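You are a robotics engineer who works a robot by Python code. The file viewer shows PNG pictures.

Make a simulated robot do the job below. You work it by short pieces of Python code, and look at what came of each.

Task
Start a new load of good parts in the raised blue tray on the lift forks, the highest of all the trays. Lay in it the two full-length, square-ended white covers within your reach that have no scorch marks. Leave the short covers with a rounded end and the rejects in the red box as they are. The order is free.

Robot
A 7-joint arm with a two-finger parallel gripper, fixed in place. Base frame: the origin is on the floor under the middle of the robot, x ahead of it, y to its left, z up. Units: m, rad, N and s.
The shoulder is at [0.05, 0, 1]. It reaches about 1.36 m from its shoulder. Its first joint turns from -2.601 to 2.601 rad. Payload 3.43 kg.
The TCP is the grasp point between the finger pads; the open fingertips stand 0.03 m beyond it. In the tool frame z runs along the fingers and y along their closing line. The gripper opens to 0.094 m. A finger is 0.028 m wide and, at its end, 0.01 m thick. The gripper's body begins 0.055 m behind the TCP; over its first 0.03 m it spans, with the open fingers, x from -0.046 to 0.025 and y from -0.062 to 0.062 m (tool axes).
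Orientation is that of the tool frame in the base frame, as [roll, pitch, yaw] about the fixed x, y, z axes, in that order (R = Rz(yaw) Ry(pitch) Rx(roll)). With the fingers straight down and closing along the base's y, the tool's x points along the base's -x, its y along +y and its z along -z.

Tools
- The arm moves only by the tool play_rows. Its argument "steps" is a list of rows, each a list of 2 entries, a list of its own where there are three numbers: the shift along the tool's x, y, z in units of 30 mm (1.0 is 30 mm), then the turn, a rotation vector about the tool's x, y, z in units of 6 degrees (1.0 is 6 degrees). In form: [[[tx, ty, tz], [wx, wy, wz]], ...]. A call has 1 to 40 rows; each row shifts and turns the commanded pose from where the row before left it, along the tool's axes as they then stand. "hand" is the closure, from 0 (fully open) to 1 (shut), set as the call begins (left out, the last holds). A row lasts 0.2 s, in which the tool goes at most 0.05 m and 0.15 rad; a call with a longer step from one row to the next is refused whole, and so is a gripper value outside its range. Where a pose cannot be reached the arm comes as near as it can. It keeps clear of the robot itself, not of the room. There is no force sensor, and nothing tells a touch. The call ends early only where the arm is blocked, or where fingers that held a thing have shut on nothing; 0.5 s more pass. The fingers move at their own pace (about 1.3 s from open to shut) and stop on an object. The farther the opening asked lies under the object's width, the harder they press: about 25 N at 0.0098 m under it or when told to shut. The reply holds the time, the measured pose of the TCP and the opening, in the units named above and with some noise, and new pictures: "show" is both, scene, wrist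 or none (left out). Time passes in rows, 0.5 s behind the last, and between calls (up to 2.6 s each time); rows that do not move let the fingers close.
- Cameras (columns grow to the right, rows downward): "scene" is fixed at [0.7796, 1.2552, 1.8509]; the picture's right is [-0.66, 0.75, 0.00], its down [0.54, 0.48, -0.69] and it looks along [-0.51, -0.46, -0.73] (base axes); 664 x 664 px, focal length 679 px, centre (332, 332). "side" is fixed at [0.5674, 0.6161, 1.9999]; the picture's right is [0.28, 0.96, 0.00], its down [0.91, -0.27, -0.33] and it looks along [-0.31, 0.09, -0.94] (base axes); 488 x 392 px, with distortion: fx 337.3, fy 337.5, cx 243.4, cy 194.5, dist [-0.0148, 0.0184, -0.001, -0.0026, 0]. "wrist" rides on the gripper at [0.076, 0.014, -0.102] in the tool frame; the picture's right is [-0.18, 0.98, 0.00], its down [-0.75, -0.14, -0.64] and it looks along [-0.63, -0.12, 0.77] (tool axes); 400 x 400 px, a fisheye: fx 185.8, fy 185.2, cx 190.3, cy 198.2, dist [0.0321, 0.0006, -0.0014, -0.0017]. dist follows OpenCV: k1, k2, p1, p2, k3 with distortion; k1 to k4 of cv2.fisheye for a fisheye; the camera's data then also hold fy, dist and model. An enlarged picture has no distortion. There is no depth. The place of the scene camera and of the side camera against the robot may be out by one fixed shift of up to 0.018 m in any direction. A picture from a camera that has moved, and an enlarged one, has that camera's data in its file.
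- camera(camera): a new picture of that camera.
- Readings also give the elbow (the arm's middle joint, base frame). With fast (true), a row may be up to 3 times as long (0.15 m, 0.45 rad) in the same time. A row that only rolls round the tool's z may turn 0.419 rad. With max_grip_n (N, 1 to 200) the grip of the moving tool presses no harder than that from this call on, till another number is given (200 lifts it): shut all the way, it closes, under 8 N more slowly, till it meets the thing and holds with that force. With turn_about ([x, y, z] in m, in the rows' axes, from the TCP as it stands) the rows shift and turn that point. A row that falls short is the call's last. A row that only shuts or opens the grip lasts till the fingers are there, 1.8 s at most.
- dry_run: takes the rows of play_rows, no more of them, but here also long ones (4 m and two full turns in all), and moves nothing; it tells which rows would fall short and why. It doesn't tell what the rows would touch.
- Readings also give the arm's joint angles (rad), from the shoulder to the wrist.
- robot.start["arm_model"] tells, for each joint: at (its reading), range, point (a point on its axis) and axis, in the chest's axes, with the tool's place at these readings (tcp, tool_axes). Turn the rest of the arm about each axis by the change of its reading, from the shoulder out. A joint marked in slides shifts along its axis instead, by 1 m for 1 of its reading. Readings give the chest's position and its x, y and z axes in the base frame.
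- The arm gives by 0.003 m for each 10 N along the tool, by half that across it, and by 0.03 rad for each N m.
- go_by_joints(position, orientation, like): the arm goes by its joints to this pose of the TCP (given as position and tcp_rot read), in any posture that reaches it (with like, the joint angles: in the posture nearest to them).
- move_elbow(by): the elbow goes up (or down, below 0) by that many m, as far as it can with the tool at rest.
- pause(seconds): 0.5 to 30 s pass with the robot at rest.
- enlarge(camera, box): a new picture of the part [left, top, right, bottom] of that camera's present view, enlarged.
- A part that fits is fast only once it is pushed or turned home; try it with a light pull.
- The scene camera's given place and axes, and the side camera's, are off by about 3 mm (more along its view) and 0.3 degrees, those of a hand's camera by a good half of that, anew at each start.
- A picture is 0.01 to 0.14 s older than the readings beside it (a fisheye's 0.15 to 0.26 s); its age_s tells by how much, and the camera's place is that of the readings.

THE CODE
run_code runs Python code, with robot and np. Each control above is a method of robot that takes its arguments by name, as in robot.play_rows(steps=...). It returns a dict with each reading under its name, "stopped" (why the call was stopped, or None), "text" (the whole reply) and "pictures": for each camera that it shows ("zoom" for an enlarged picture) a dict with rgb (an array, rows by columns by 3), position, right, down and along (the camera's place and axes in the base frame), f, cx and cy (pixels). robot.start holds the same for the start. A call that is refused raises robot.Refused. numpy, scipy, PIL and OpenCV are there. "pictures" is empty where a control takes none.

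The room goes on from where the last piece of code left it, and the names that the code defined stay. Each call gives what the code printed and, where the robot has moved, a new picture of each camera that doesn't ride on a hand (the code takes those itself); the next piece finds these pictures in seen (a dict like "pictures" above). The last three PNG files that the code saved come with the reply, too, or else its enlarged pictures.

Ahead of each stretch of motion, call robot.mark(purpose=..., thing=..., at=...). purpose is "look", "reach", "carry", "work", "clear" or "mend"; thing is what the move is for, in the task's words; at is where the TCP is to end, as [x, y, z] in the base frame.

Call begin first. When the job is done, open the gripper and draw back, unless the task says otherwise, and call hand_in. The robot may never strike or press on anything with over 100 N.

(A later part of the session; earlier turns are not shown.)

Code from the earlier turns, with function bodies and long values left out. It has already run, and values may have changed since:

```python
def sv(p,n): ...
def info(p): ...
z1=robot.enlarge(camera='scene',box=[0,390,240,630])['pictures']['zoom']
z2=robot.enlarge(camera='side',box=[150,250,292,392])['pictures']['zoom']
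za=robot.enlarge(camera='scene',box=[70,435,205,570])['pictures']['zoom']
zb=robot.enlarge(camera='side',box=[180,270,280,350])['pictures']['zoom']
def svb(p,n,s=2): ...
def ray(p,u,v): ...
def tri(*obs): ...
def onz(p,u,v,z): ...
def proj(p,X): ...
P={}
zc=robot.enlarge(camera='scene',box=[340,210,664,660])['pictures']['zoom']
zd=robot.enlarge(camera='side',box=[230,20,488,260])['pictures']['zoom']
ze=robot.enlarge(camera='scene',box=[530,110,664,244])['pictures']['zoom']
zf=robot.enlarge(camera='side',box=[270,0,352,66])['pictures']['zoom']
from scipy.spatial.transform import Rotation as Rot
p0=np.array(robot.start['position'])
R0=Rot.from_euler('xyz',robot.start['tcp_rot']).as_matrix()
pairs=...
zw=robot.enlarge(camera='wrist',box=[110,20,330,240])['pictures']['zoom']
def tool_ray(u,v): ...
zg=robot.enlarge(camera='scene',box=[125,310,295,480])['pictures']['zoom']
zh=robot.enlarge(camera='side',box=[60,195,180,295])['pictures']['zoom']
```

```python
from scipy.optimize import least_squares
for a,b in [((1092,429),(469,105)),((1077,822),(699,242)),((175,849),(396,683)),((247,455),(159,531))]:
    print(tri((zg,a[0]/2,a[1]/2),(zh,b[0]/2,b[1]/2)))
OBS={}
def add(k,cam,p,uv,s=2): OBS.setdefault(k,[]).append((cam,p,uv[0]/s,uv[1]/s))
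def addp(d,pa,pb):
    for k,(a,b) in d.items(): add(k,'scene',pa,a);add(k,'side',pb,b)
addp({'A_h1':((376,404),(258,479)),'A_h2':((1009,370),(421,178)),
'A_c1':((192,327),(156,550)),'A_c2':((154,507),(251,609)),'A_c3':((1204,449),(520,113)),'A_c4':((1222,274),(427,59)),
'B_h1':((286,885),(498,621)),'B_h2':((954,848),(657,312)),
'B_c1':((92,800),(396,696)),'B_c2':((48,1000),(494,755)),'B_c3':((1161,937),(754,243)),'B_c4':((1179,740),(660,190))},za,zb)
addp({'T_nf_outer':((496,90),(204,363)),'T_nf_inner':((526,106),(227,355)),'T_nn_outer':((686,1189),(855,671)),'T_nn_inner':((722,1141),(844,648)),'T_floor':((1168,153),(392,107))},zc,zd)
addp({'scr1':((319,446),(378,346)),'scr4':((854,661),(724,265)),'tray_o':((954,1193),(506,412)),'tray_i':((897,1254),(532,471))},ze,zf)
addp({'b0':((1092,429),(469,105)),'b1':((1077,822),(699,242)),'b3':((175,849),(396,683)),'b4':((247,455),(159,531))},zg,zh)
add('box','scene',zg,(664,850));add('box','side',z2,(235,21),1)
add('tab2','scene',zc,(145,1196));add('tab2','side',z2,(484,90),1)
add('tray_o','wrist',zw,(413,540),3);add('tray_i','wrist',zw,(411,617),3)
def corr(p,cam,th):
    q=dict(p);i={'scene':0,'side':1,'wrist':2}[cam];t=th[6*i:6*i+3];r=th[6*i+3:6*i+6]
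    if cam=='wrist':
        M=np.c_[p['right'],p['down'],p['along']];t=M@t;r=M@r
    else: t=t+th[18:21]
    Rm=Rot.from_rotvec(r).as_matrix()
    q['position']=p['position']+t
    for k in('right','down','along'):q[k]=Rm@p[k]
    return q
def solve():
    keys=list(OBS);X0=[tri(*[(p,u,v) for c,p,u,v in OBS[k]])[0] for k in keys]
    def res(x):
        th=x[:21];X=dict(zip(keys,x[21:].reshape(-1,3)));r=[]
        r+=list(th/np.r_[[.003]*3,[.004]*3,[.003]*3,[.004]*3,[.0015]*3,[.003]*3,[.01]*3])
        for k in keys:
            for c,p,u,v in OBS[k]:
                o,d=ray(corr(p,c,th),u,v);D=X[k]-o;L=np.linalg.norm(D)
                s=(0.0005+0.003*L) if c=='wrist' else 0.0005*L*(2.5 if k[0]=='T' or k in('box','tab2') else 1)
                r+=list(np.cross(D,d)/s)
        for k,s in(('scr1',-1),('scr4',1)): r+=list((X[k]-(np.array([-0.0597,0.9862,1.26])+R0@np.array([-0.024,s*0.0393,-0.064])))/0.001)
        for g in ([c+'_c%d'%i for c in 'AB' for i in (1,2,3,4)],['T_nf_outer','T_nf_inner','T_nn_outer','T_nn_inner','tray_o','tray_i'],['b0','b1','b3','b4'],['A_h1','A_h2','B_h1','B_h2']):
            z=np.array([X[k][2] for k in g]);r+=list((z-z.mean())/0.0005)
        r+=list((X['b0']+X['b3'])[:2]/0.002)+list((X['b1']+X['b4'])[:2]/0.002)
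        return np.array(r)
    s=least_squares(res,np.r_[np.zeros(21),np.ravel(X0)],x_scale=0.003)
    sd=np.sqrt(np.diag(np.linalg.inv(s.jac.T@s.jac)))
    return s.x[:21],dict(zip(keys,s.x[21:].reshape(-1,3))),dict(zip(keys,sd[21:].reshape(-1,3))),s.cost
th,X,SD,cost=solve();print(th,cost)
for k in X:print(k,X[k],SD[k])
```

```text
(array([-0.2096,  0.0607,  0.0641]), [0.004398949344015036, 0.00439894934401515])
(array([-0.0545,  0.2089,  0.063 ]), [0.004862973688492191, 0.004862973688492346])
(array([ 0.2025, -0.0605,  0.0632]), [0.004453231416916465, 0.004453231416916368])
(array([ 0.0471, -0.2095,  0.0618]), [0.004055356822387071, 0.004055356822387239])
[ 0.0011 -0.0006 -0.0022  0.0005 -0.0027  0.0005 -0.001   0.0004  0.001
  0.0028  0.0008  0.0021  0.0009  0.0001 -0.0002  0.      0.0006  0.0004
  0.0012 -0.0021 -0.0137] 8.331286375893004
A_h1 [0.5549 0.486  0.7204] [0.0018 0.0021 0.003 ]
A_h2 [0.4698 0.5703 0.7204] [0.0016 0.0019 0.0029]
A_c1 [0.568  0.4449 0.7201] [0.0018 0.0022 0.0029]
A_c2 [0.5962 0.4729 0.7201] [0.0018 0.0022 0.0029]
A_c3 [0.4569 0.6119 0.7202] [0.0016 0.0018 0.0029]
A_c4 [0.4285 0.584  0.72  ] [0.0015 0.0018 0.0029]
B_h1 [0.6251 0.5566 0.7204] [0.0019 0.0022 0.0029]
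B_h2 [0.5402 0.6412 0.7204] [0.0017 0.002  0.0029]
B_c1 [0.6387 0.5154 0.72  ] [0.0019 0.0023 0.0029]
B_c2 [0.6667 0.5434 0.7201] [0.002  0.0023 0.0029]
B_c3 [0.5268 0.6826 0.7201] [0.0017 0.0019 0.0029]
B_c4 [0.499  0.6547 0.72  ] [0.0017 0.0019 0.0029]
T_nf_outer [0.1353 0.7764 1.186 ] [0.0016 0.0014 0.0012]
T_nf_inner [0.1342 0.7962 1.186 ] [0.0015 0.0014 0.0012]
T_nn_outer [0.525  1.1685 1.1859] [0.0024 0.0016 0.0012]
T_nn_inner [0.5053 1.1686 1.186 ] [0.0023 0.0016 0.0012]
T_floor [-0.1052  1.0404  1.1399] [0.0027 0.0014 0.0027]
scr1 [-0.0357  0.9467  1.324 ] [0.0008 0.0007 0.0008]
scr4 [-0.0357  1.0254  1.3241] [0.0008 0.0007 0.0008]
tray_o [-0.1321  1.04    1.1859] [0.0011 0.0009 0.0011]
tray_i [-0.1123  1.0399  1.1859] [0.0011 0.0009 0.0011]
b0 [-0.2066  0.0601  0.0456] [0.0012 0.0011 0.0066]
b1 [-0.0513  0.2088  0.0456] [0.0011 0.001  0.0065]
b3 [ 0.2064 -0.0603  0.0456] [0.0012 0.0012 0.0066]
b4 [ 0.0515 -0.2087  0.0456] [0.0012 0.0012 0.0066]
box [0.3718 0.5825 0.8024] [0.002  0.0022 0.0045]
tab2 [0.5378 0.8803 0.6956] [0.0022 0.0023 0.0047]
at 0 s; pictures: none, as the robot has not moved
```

```python
C=lambda p,c:corr(p,c,th)
cA=np.mean([X['A_c%d'%i] for i in (1,2,3,4)],0);cB=np.mean([X['B_c%d'%i] for i in (1,2,3,4)],0)
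for c in 'AB':
    d=X[c+'_h2']-X[c+'_h1'];d2=X[c+'_c3']+X[c+'_c4']-X[c+'_c1']-X[c+'_c2'];print(np.degrees(np.arctan2(d[1],d[0])),np.degrees(np.arctan2(d2[1],d2[0])))
U=np.array([1,1,0])/2**.5;V=np.array([-1,1,0])/2**.5;Z=np.array([0,0,1.])
print(cA,cB)
def onvert(p,u,v,xy):
    o,d=ray(p,u,v);t=((xy[:2]-o[:2])@d[:2])/(d[:2]@d[:2]);return o+t*d
print('bottoms',onvert(C(za,'scene'),167/2,559/2,X['A_c2']),onvert(C(za,'scene'),1222/2,503/2,X['A_c3']),onvert(C(za,'scene'),63/2,1052/2,X['B_c2']),onvert(C(za,'scene'),1181/2,990/2,X['B_c3']))
zi=robot.enlarge(camera='scene',box=[120,400,230,510])['pictures']['zoom']; 
zj=robot.enlarge(camera='side',box=[180,255,262,321])['pictures']['zoom']; 
svb(zi,'zi.png');svb(zj,'zj.png',3)
# gripper body
for nm,uv,x in [('bodyL',(258,482),-0.024),('bodyR',(900,738),-0.024),('greenL',(310,335),-0.022),('greenR',(945,590),-0.022)]:
    o,d=ray(C(ze,'scene'),uv[0]/2,uv[1]/2);o=R0.T@(o-p0);d=R0.T@d;print(nm,o+d*(x-o[0])/d[0])
```

```text
135.23132102815313 135.0514846654074
135.11258186155726 135.11480842225737
[0.5124 0.5284 0.7201] [0.5828 0.5991 0.7201]
bottoms [0.5981 0.4724 0.7034] [0.4561 0.6124 0.7012] [0.6688 0.5431 0.703 ] [0.5263 0.6829 0.6993]
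bodyL [-0.024  -0.0467 -0.0554]
bodyR [-0.024   0.0482 -0.0563]
greenL [-0.022  -0.0458 -0.0779]
greenR [-0.022   0.0466 -0.0775]
at 0 s; pictures: zi.png, zj.png
```

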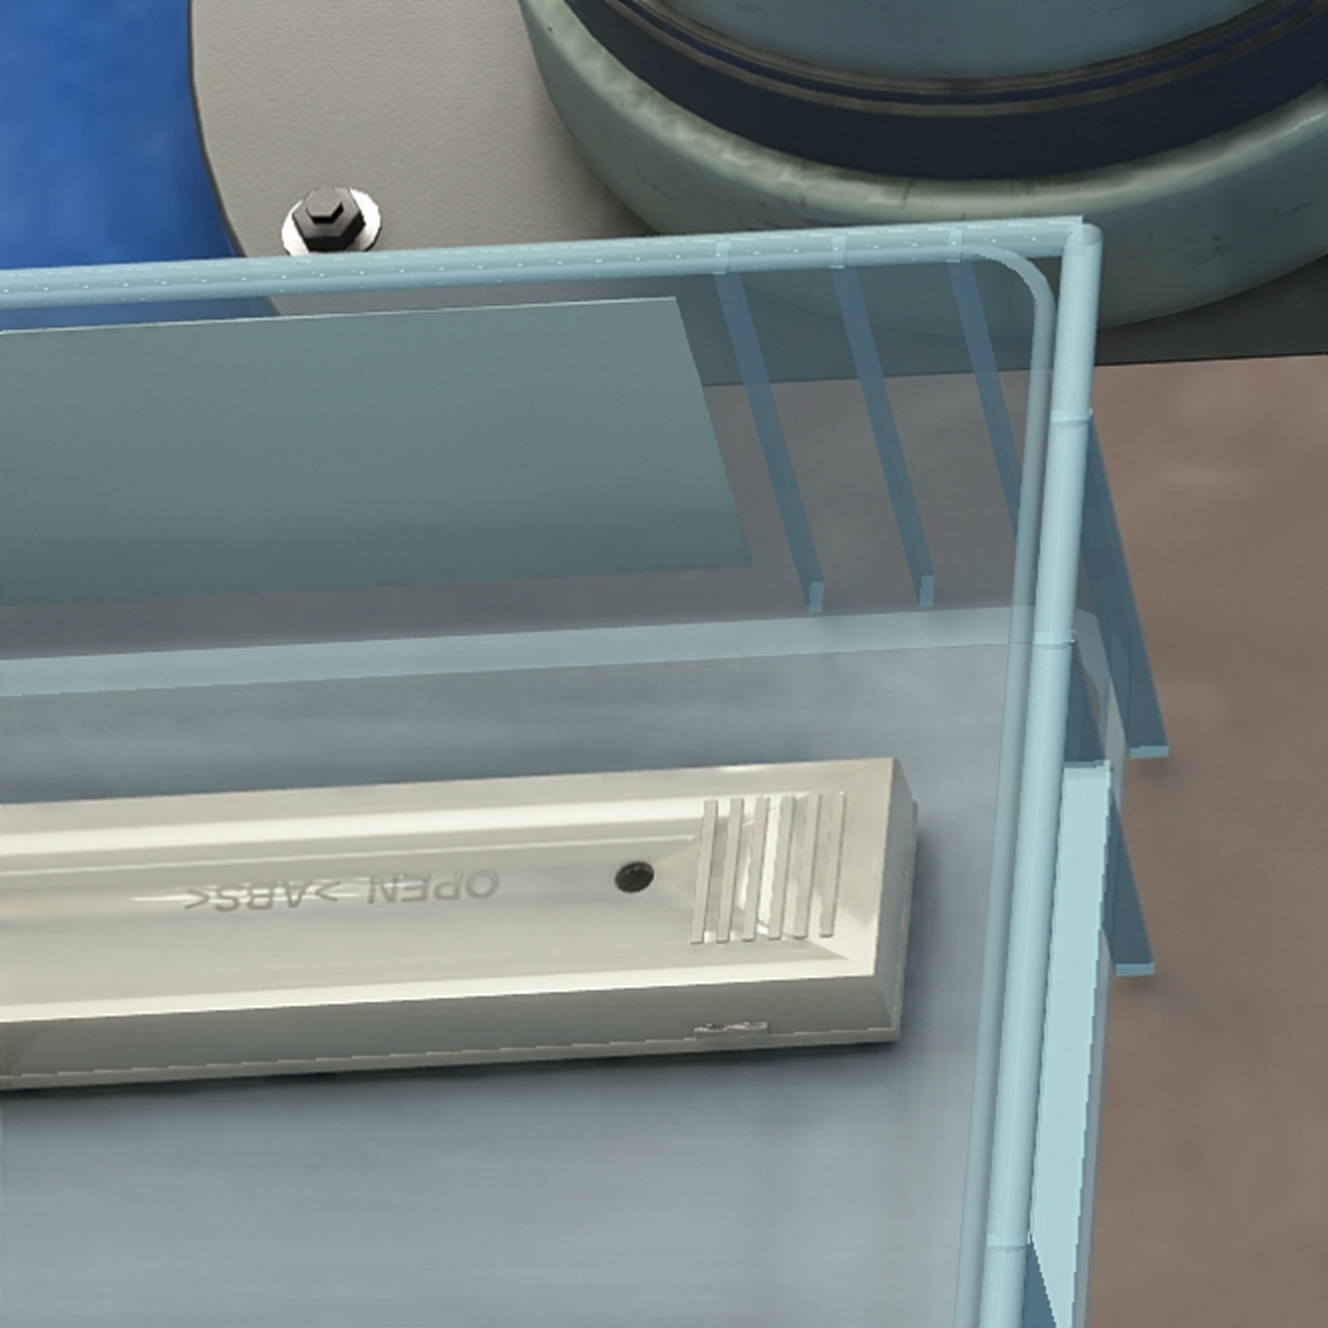

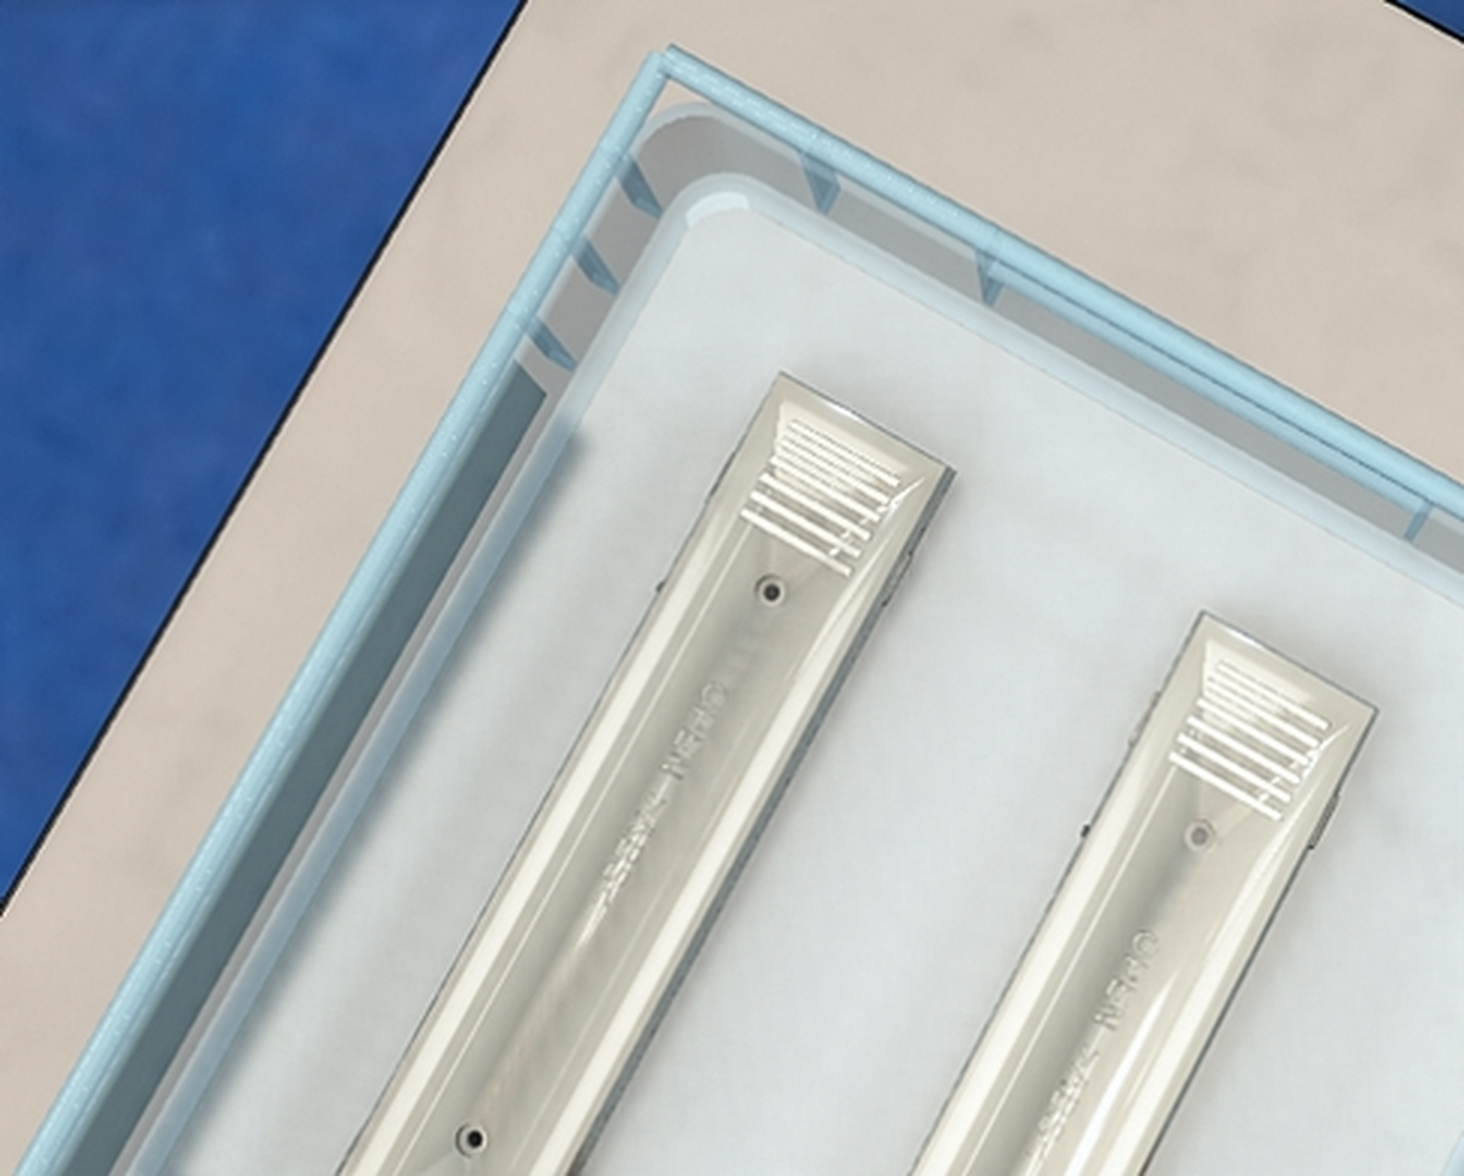

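```python
def uvz(Xp,o=cA): return np.array([(Xp-o)@U,(Xp-o)@V,Xp[2]])
Si,Sj=C(zi,'scene'),C(zj,'side')
for nm,a,b in [('rimcorner',(1083,234),(664,58)),('rib3top',(722,255),(515,317)),('label top',(676,297),(512,358)),('label bot',(752,566),(546,395)),('rib3bot',(816,608),(572,368))]:
    Xp,e=tri((Si,a[0]/2,a[1]/2),(Sj,b[0]/3,b[1]/3));print(nm,uvz(Xp),np.round(e,4))
for uv in [(318,640),(352,640),(60,1100),(95,1100),(505,350)]:
    print(uv,uvz(onz(Sj,uv[0]/3,uv[1]/3,0.80)))
for uv in [(400,250),(400,291),(20,305)]:
    print(uv,uvz(onz(Si,uv[0]/2,uv[1]/2,0.80)))
for uv in [(402,120),(83,285),(330,275)]:
    print(uv,uvz(onz(C(z2,'side'),uv[0],uv[1],0.80)))
T0=X['T_nf_inner']
zk=robot.enlarge(camera='scene',box=[554,210,664,320])['pictures']['zoom']; 
zl=robot.enlarge(camera='side',box=[406,70,488,136])['pictures']['zoom']; 
zm=robot.enlarge(camera='scene',box=[444,0,664,220])['pictures']['zoom']; 
svb(zk,'zk.png');svb(zl,'zl.png');svb(zm,'zm.png')
```

```text
rimcorner [-0.0635  0.1356  0.797 ] [0.0001 0.0001]
rib3top [-0.0643  0.0789  0.7945] [0.0007 0.0007]
label top [-0.0614  0.0716  0.7885] [0.0001 0.0001]
label bot [-0.0613  0.0715  0.7145] [0.0001 0.0001]
rib3bot [-0.0611  0.0796  0.7018] [0.0003 0.0003]
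(318, 640) [-0.0655  0.0078  0.8   ]
(352, 640) [-0.0598  0.0109  0.8   ]
(60, 1100) [-0.0648 -0.0861  0.8   ]
(95, 1100) [-0.0591 -0.083   0.8   ]
(505, 350) [-0.0618  0.0717  0.8   ]
(400, 250) [-0.0646  0.031   0.8   ]
(400, 291) [-0.0568  0.032   0.8   ]
(20, 305) [-0.0576 -0.026   0.8   ]
(402, 120) [0.1799 0.1322 0.8   ]
(83, 285) [-0.0636 -0.2119  0.8   ]
(330, 275) [ 0.1843 -0.0642  0.8   ]
at 0 s; pictures: zk.png, zl.png, zm.png
```

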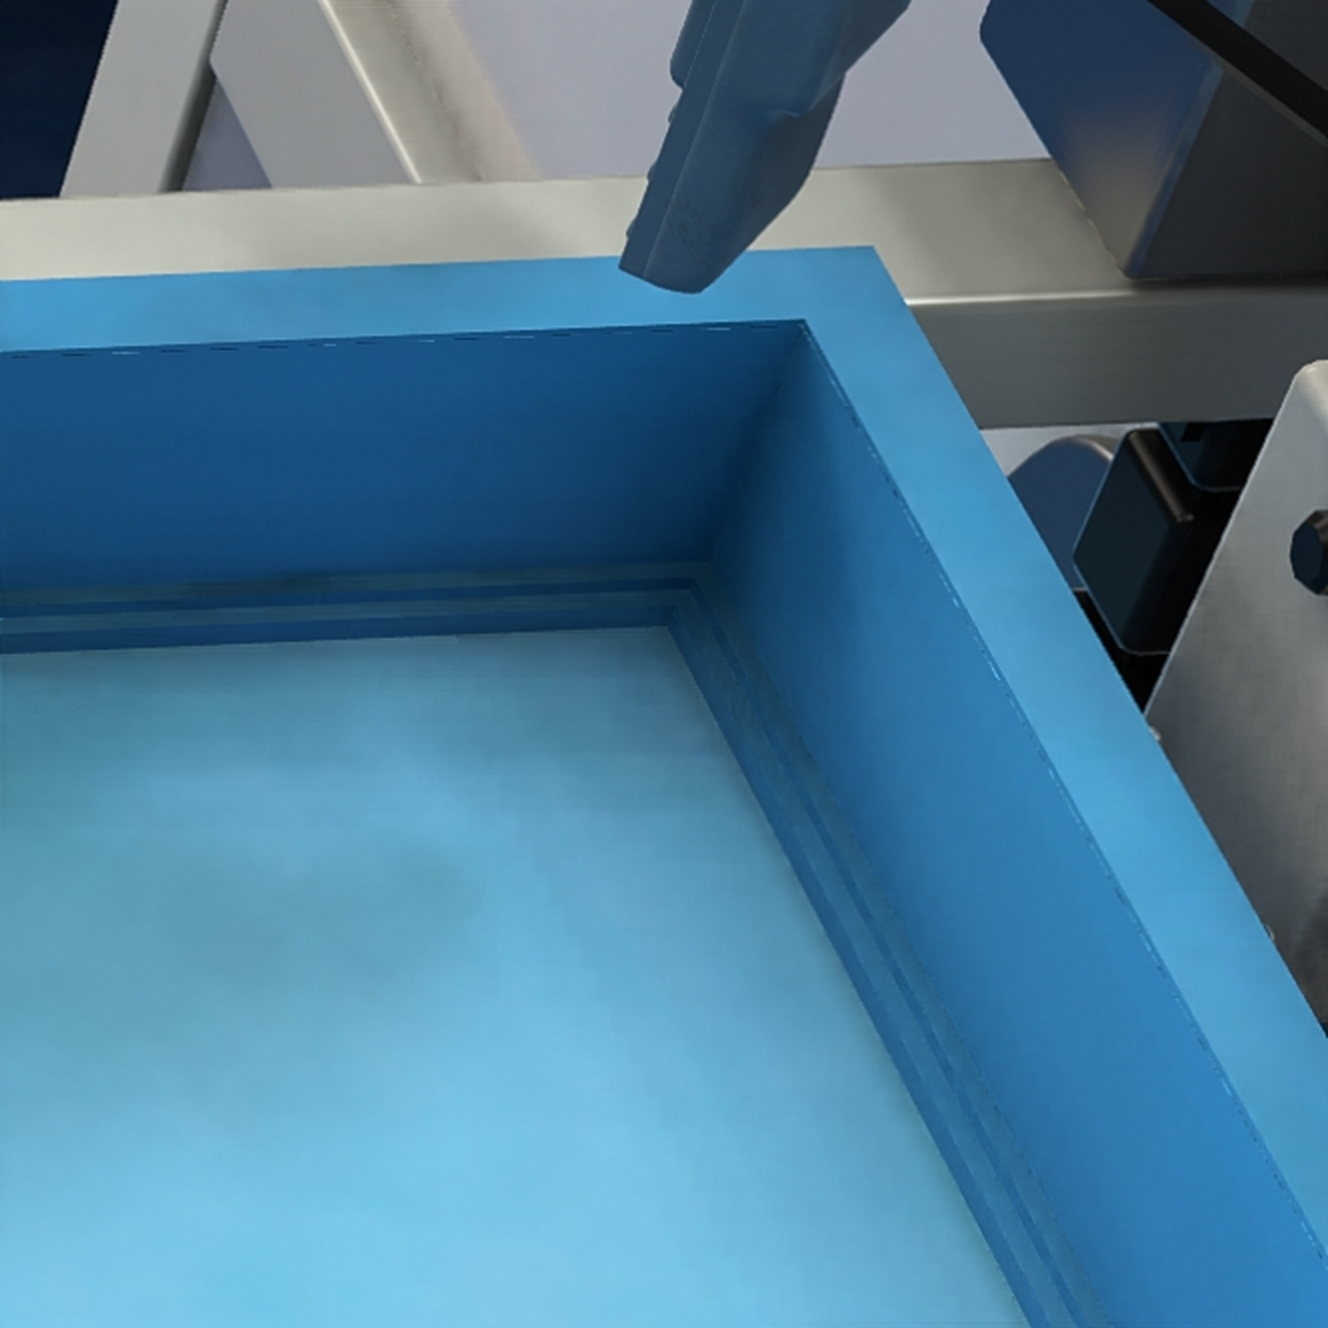

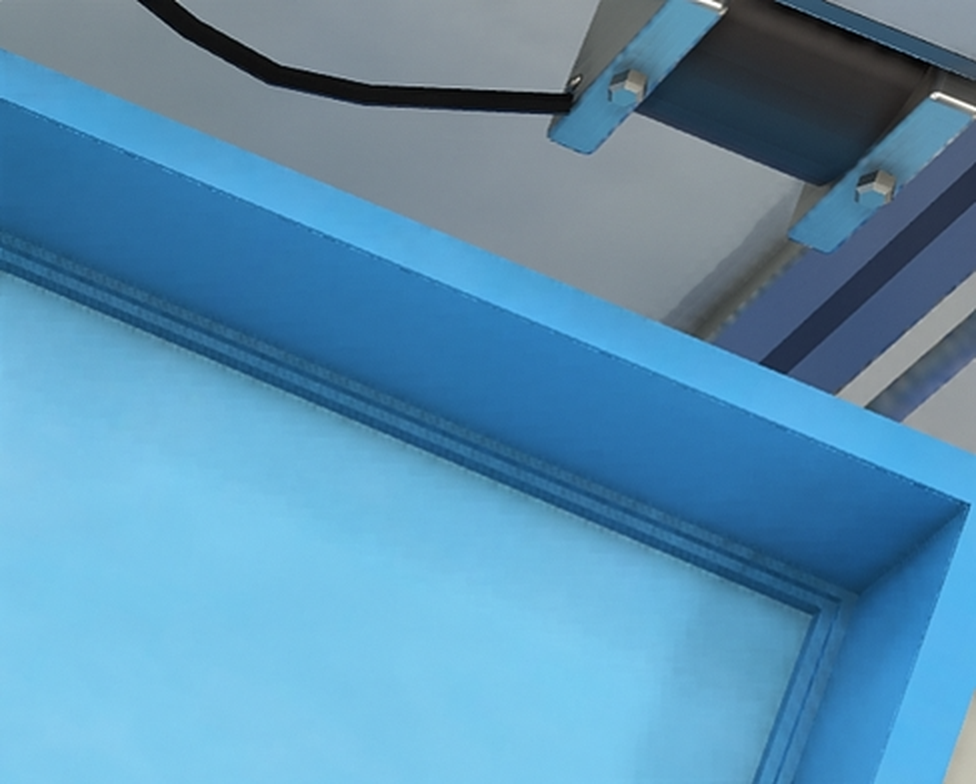

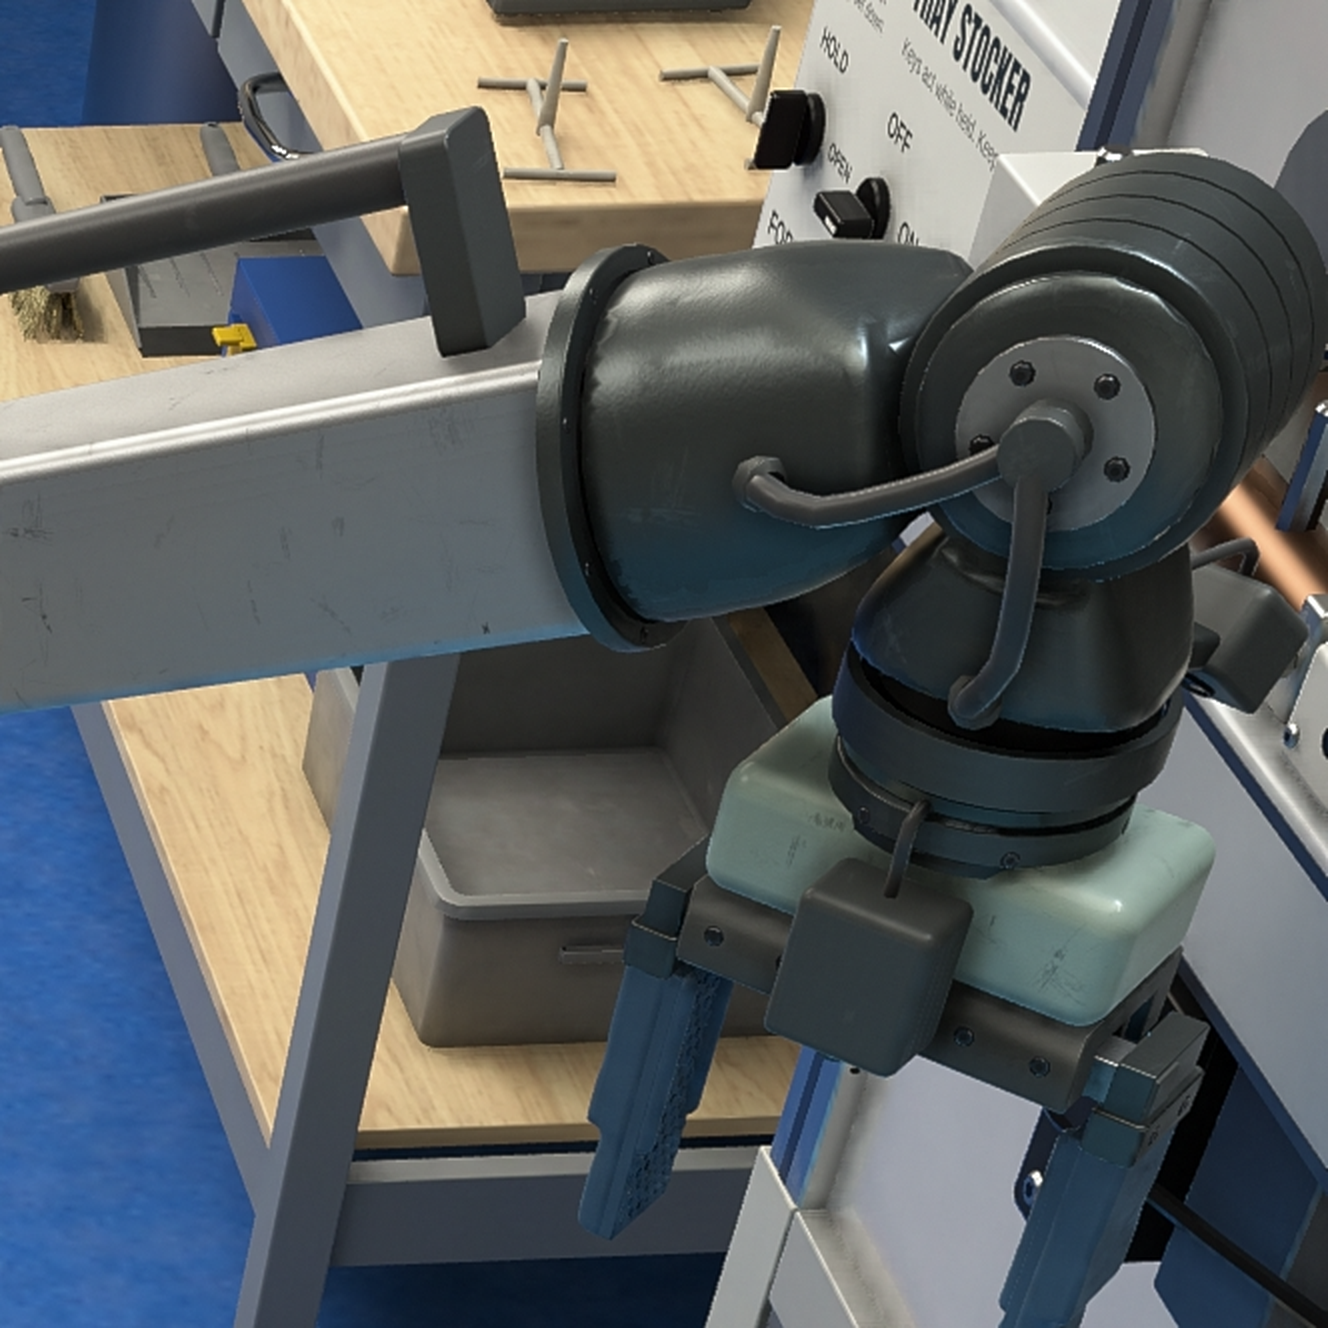

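```python
Xp,e=tri((C(zk,'scene'),667/2,626/2),(C(zf,'side'),511/2,627/2));print('floor',uvz(Xp,X['tray_i']),e)
for z in(1.136,1.139,1.142):print(uvz(onz(C(zl,'side'),812/2,614/2,z),onz(C(zl,'side'),969/2,505/2,1.186)))
from scipy.interpolate import BSpline
Rdown=lambda a:Rot.from_euler('z',a,degrees=True).as_matrix()@np.diag([-1.,1,-1])
cmd={'p':np.array([-0.0596,0.9862,1.2601]),'a':0.0}
def pol(r,az,z): return np.array([0.05+r*np.cos(np.radians(az)),r*np.sin(np.radians(az)),z])
def plan(ctrl,a1=None,vmax=0.046,acc=0.014,aspan=(0.1,0.8)):
    pts=np.array([cmd['p']]+list(ctrl));k=min(3,len(pts)-1);n=len(pts)
    t=np.r_[[0]*k,np.linspace(0,1,n-k+1),[1]*k];c=BSpline(t,pts,k)(np.linspace(0,1,2000))
    s=np.r_[0,np.cumsum(np.linalg.norm(np.diff(c,axis=0),axis=1))];L=s[-1]
    for N in range(1,200):
        i=np.arange(N);v=np.minimum(vmax,acc*np.minimum(i+0.6,N-i-0.4))
        if v.sum()>=L:break
    ss=np.cumsum(v)*L/v.sum();ps=np.c_[[np.interp(ss,s,c[:,j]) for j in range(3)]].T
    a1=cmd['a'] if a1 is None else a1
    f=np.clip((ss/L-aspan[0])/(aspan[1]-aspan[0]),0,1);an=cmd['a']+(a1-cmd['a'])*(3*f**2-2*f**3)
    rows=[];p,a=cmd['p'],cmd['a']
    for q,b in zip(ps,an):
        rows.append([(Rdown(a).T@(q-p)/0.03).tolist(),[0,0,float(-(b-a)/6)]]);p,a=q,b
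    return rows,ps,an
def go(pl,**kw):
    r=robot.play_rows(steps=pl[0],**kw);cmd['p']=pl[1][-1].copy();cmd['a']=float(pl[2][-1])
    print(r['text'],'\nstopped',r['stopped'],'err',np.array(r['position'])-cmd['p']);return r
def rep(pl):
    for q in pl[1]:
        r=np.hypot(q[0]-.05,q[1]);print(q,'tray',uvz(q,T0)[:2],'box',uvz(q)[:2],'zlim %.3f'%(0.8+0.466*r))
at=lambda c,z:np.array([c[0],c[1],z])
pl=plan([pol(0.995,90,1.255),pol(0.99,80,1.25),pol(0.98,70,1.245),pol(0.90,58,1.16),at(cB,1.0),at(cB,0.88),at(cB,0.795)],a1=-44.9)
print(len(pl[0]));rep(pl);print(robot.dry_run(steps=pl[0])['text'])
```

```text
floor [ 0.0068 -0.0063  1.1414] [0.0003499660944900305, 0.000349966094489647]
[-0.004  -0.0007  1.136 ]
[-0.0052 -0.0034  1.139 ]
[-0.0064 -0.0062  1.142 ]
27
[-0.0513  0.9868  1.2597] tray [0.0036 0.266 ] box [-0.0745  0.7228] zlim 1.262
[-0.0292  0.9882  1.2587] tray [0.0202 0.2513] box [-0.0578  0.7081] zlim 1.262
[0.0068 0.9894 1.2572] tray [0.0465 0.2267] box [-0.0315  0.6835] zlim 1.261
[0.0524 0.989  1.2554] tray [0.0784 0.1942] box [0.0004 0.651 ] zlim 1.261
[0.0979 0.9864 1.2538] tray [0.1087 0.1602] box [0.0307 0.6169] zlim 1.260
[0.1432 0.9815 1.2523] tray [0.1373 0.1247] box [0.0593 0.5815] zlim 1.259
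[0.1882 0.9744 1.2509] tray [0.1641 0.0878] box [0.0861 0.5446] zlim 1.259
[0.2328 0.9652 1.2496] tray [0.1892 0.0498] box [0.1112 0.5066] zlim 1.258
[0.2768 0.9535 1.2477] tray [0.212  0.0104] box [0.134  0.4672] zlim 1.257
[0.3195 0.9379 1.244 ] tray [ 0.2312 -0.0308] box [0.1532 0.426 ] zlim 1.255
[0.3597 0.9176 1.2373] tray [ 0.2453 -0.0736] box [0.1673 0.3832] zlim 1.251
[0.3964 0.8928 1.2269] tray [ 0.2537 -0.1171] box [0.1756 0.3397] zlim 1.246
[0.4294 0.8646 1.213 ] tray [ 0.257  -0.1604] box [0.179  0.2964] zlim 1.240
[0.4588 0.8342 1.196 ] tray [ 0.2564 -0.2027] box [0.1784 0.2541] zlim 1.233
[0.4849 0.8025 1.1762] tray [ 0.2524 -0.2435] box [0.1744 0.2133] zlim 1.225
[0.5076 0.7702 1.1535] tray [ 0.2456 -0.2824] box [0.1675 0.1743] zlim 1.217
[0.5267 0.7376 1.128 ] tray [ 0.2361 -0.319 ] box [0.158  0.1378] zlim 1.209
[0.5426 0.7057 1.0995] tray [ 0.2247 -0.3527] box [0.1467 0.104 ] zlim 1.201
[0.5556 0.6754 1.0681] tray [ 0.2125 -0.3834] box [0.1345 0.0734] zlim 1.193
[0.566  0.648  1.0332] tray [ 0.2005 -0.4101] box [0.1224 0.0467] zlim 1.186
[0.5738 0.6254 0.9945] tray [ 0.19   -0.4317] box [0.112  0.0251] zlim 1.180
[0.579  0.6103 0.9519] tray [ 0.183 -0.446] box [0.1049 0.0108] zlim 1.176
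[0.5816 0.6025 0.9071] tray [ 0.1794 -0.4533] box [0.1013 0.0035] zlim 1.174
[0.5826 0.5997 0.8616] tray [ 0.178 -0.456] box [0.1    0.0008] zlim 1.174
[0.5828 0.5991 0.8255] tray [ 0.1778 -0.4566] box [0.0997 0.0002] zlim 1.174
[0.5828 0.5991 0.8033] tray [ 0.1777 -0.4566] box [0.0997 0.0002] zlim 1.174
[0.5828 0.5991 0.795 ] tray [ 0.1777 -0.4566] box [0.0997 0.0002] zlim 1.174
every row is in reach
at 0 s; pictures: scene, side
```

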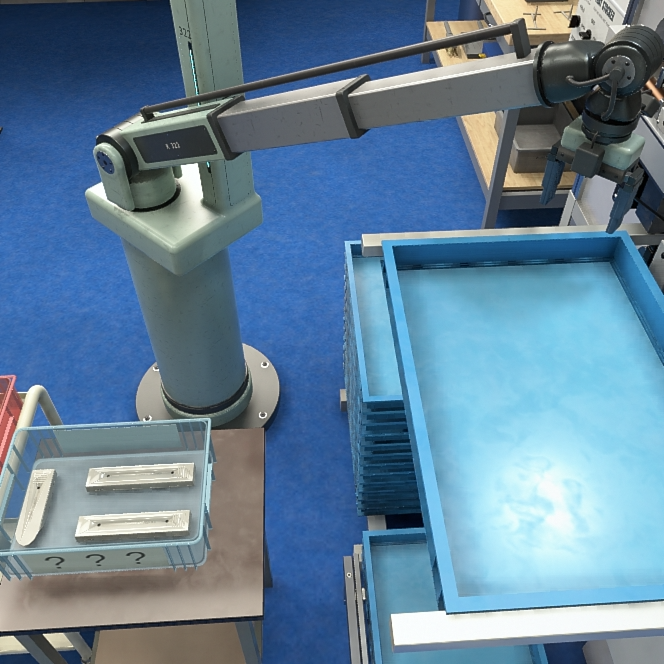

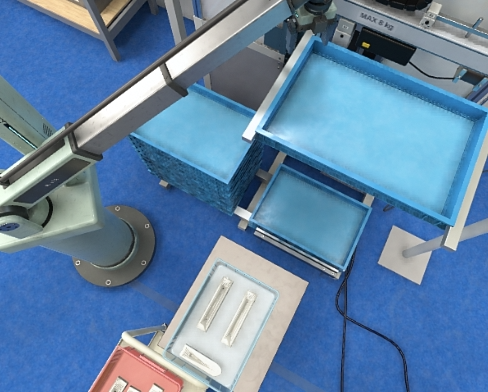

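```python
robot.mark(purpose='reach',thing='first full-length white cover',at=at(cB,0.736).tolist())
r=go(pl,hand=0.32,show='wrist')
w1=r['pictures']['wrist'];svb(w1,'w1.png')
zw1=robot.enlarge(camera='wrist',box=[70,50,270,250])['pictures']['zoom'];svb(zw1,'zw1.png',3)
zs1=robot.enlarge(camera='scene',box=[70,435,205,570])['pictures']['zoom'];svb(zs1,'zs1.png')
for k in X:
    if k[0] in 'AB':print(k,3*proj(C(zw1,'wrist'),X[k]))
```

```text
time_s: 5.9
position: [0.583, 0.5998, 0.7953]
tcp_rot: [3.141, -0.005, 2.363]
grip_width: 0.0641
joint angles: [-0.843, 1.566, 0.15, 0.152, 0.003, -1.566, 1.623]
elbow: [0.5178, 0.5247, 0.9983]
joints allow a turn about the tool's z of: [1.222, -4.538]
chest position: [0.0006, -0.0003, 1.0006]
chest axes: [[1.0, 0.0, 0.0], [0.0, 1.0, 0.0], [0.0, 0.0, 1.0]] 
stopped None err [0.0002 0.0007 0.0003]
A_h1 [[463.5067 957.4038]]
A_h2 [[221.3824 529.7661]]
A_c1 [[ 455.9627 1048.3619]]
A_c2 [[ 568.0585 1034.2718]]
A_c3 [[191.5224 264.2023]]
A_c4 [[ -8.7302 314.9552]]
B_h1 [[786.1452 909.9705]]
B_h2 [[689.4951 424.6762]]
B_c1 [[ 744.9039 1010.8553]]
B_c2 [[866.9405 995.2529]]
B_c3 [[754.3896 109.2796]]
B_c4 [[518.7481 172.8641]]
at 6 s; pictures: scene, side, w1.png, zw1.png, zs1.png
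```

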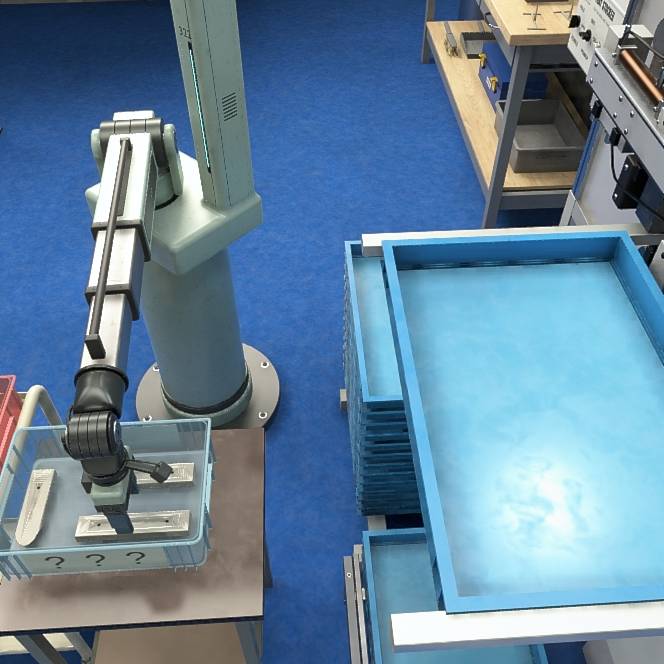

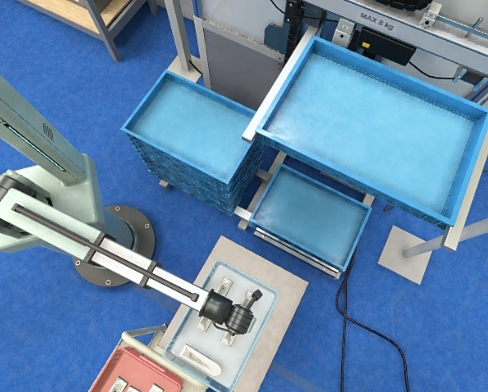

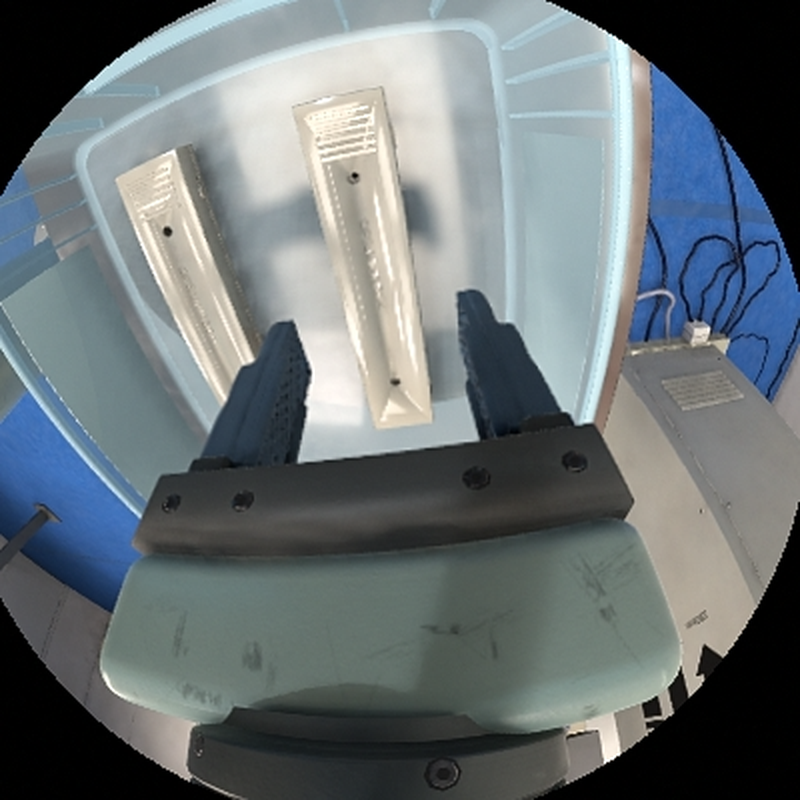

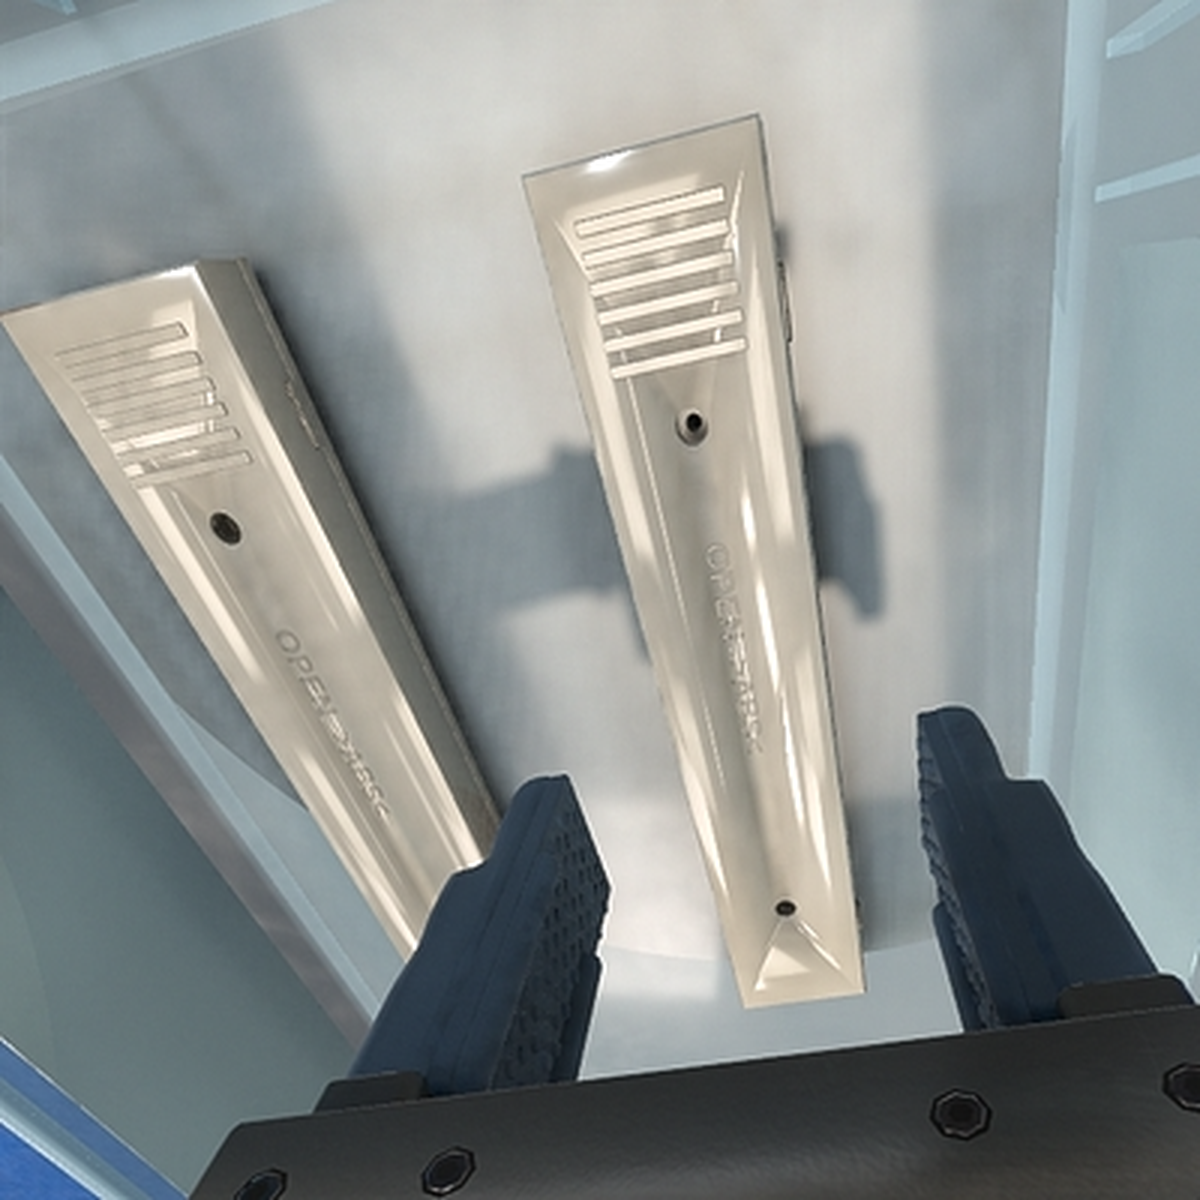

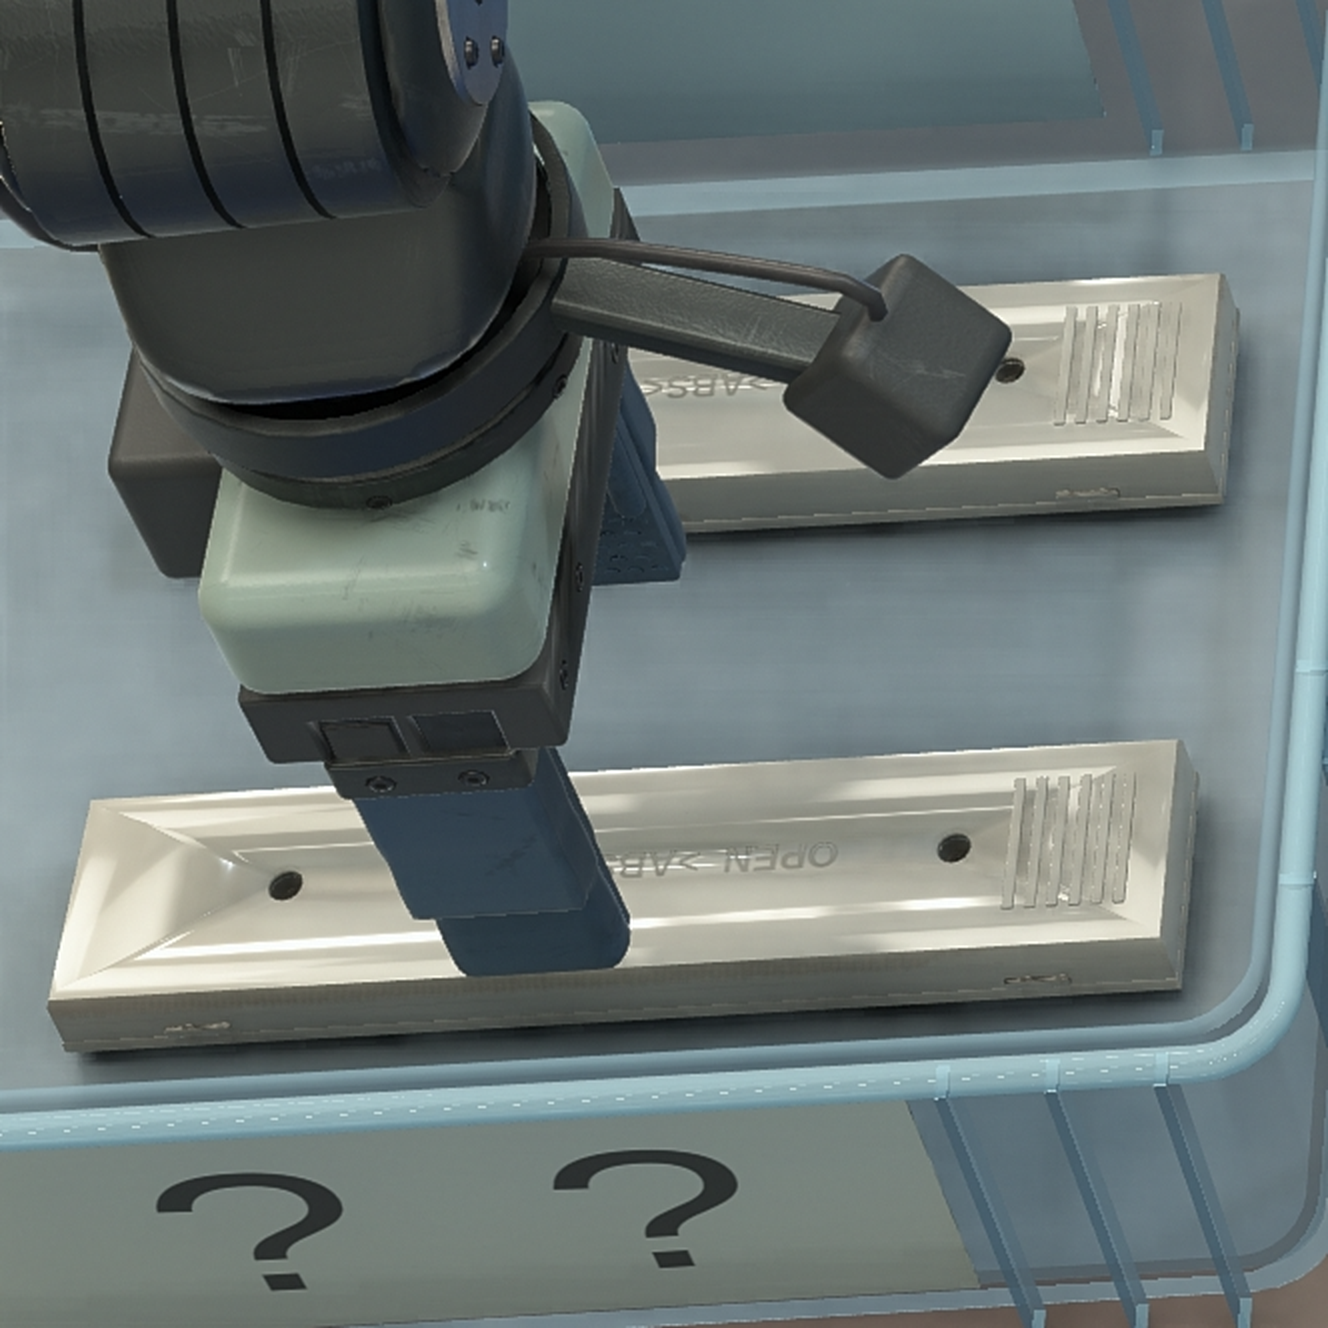

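```python
for k,uv in {'A_h2':(226,528),'A_c3':(194,264),'B_h1':(786,908),'B_h2':(692,427),'B_c1':(745,1008),'B_c2':(864,993),'B_c3':(756,116),'B_c4':(523,177)}.items(): add(k,'wrist',zw1,uv,3)
th,X,SD,cost=solve()
cA=np.mean([X['A_c%d'%i] for i in (1,2,3,4)],0);cB=np.mean([X['B_c%d'%i] for i in (1,2,3,4)],0);print(cA,cB,cost,SD['B_c1'])
assert abs(cB[2]-0.72)<0.004
zg_=cB[2]-0.0145+0.03
r=go(plan([at(cB,zg_)],acc=0.007))
r=robot.play_rows(steps=[[[0,0,0],[0,0,0]]],hand=1.0,max_grip_n=20,show='wrist');print(r['text'])
svb(r['pictures']['wrist'],'w2.png')
zw2=robot.enlarge(camera='wrist',box=[70,50,270,250])['pictures']['zoom'];svb(zw2,'zw2.png',3)
zs2=robot.enlarge(camera='scene',box=[70,435,205,570])['pictures']['zoom'];svb(zs2,'zs2.png')
```

```text
[0.5127 0.5281 0.7191] [0.5831 0.5988 0.719 ] 8.840978319050574 [0.0012 0.0012 0.0017]
time_s: 7.5
position: [0.5842, 0.6006, 0.7497]
tcp_rot: [3.1, -0.001, 2.361]
grip_width: 0.0649
joint angles: [-0.843, 1.506, 0.148, 0.15, 0.002, -1.464, 1.625]
elbow: [0.5123, 0.5202, 0.9547]
joints allow a turn about the tool's z of: [1.396, -4.538]
chest position: [-0.0012, -0.0009, 1.0]
chest axes: [[1.0, 0.0, 0.0007], [0.0, 1.0, 0.0007], [-0.0007, -0.0007, 1.0]] 
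stopped None err [0.0011 0.0018 0.0152]
time_s: 12.7
position: [0.5839, 0.6022, 0.7508]
tcp_rot: [3.092, -0.001, 2.36]
grip_width: 0.0388
joint angles: [-0.843, 1.506, 0.148, 0.15, -0.002, -1.459, 1.625]
elbow: [0.5123, 0.5202, 0.9547]
joints allow a turn about the tool's z of: [1.396, -4.538]
chest position: [-0.0011, -0.0009, 1.0]
chest axes: [[1.0, 0.0, 0.0007], [0.0, 1.0, 0.0007], [-0.0007, -0.0007, 1.0]]
at 14 s; pictures: scene, side, w2.png, zw2.png, zs2.png
```

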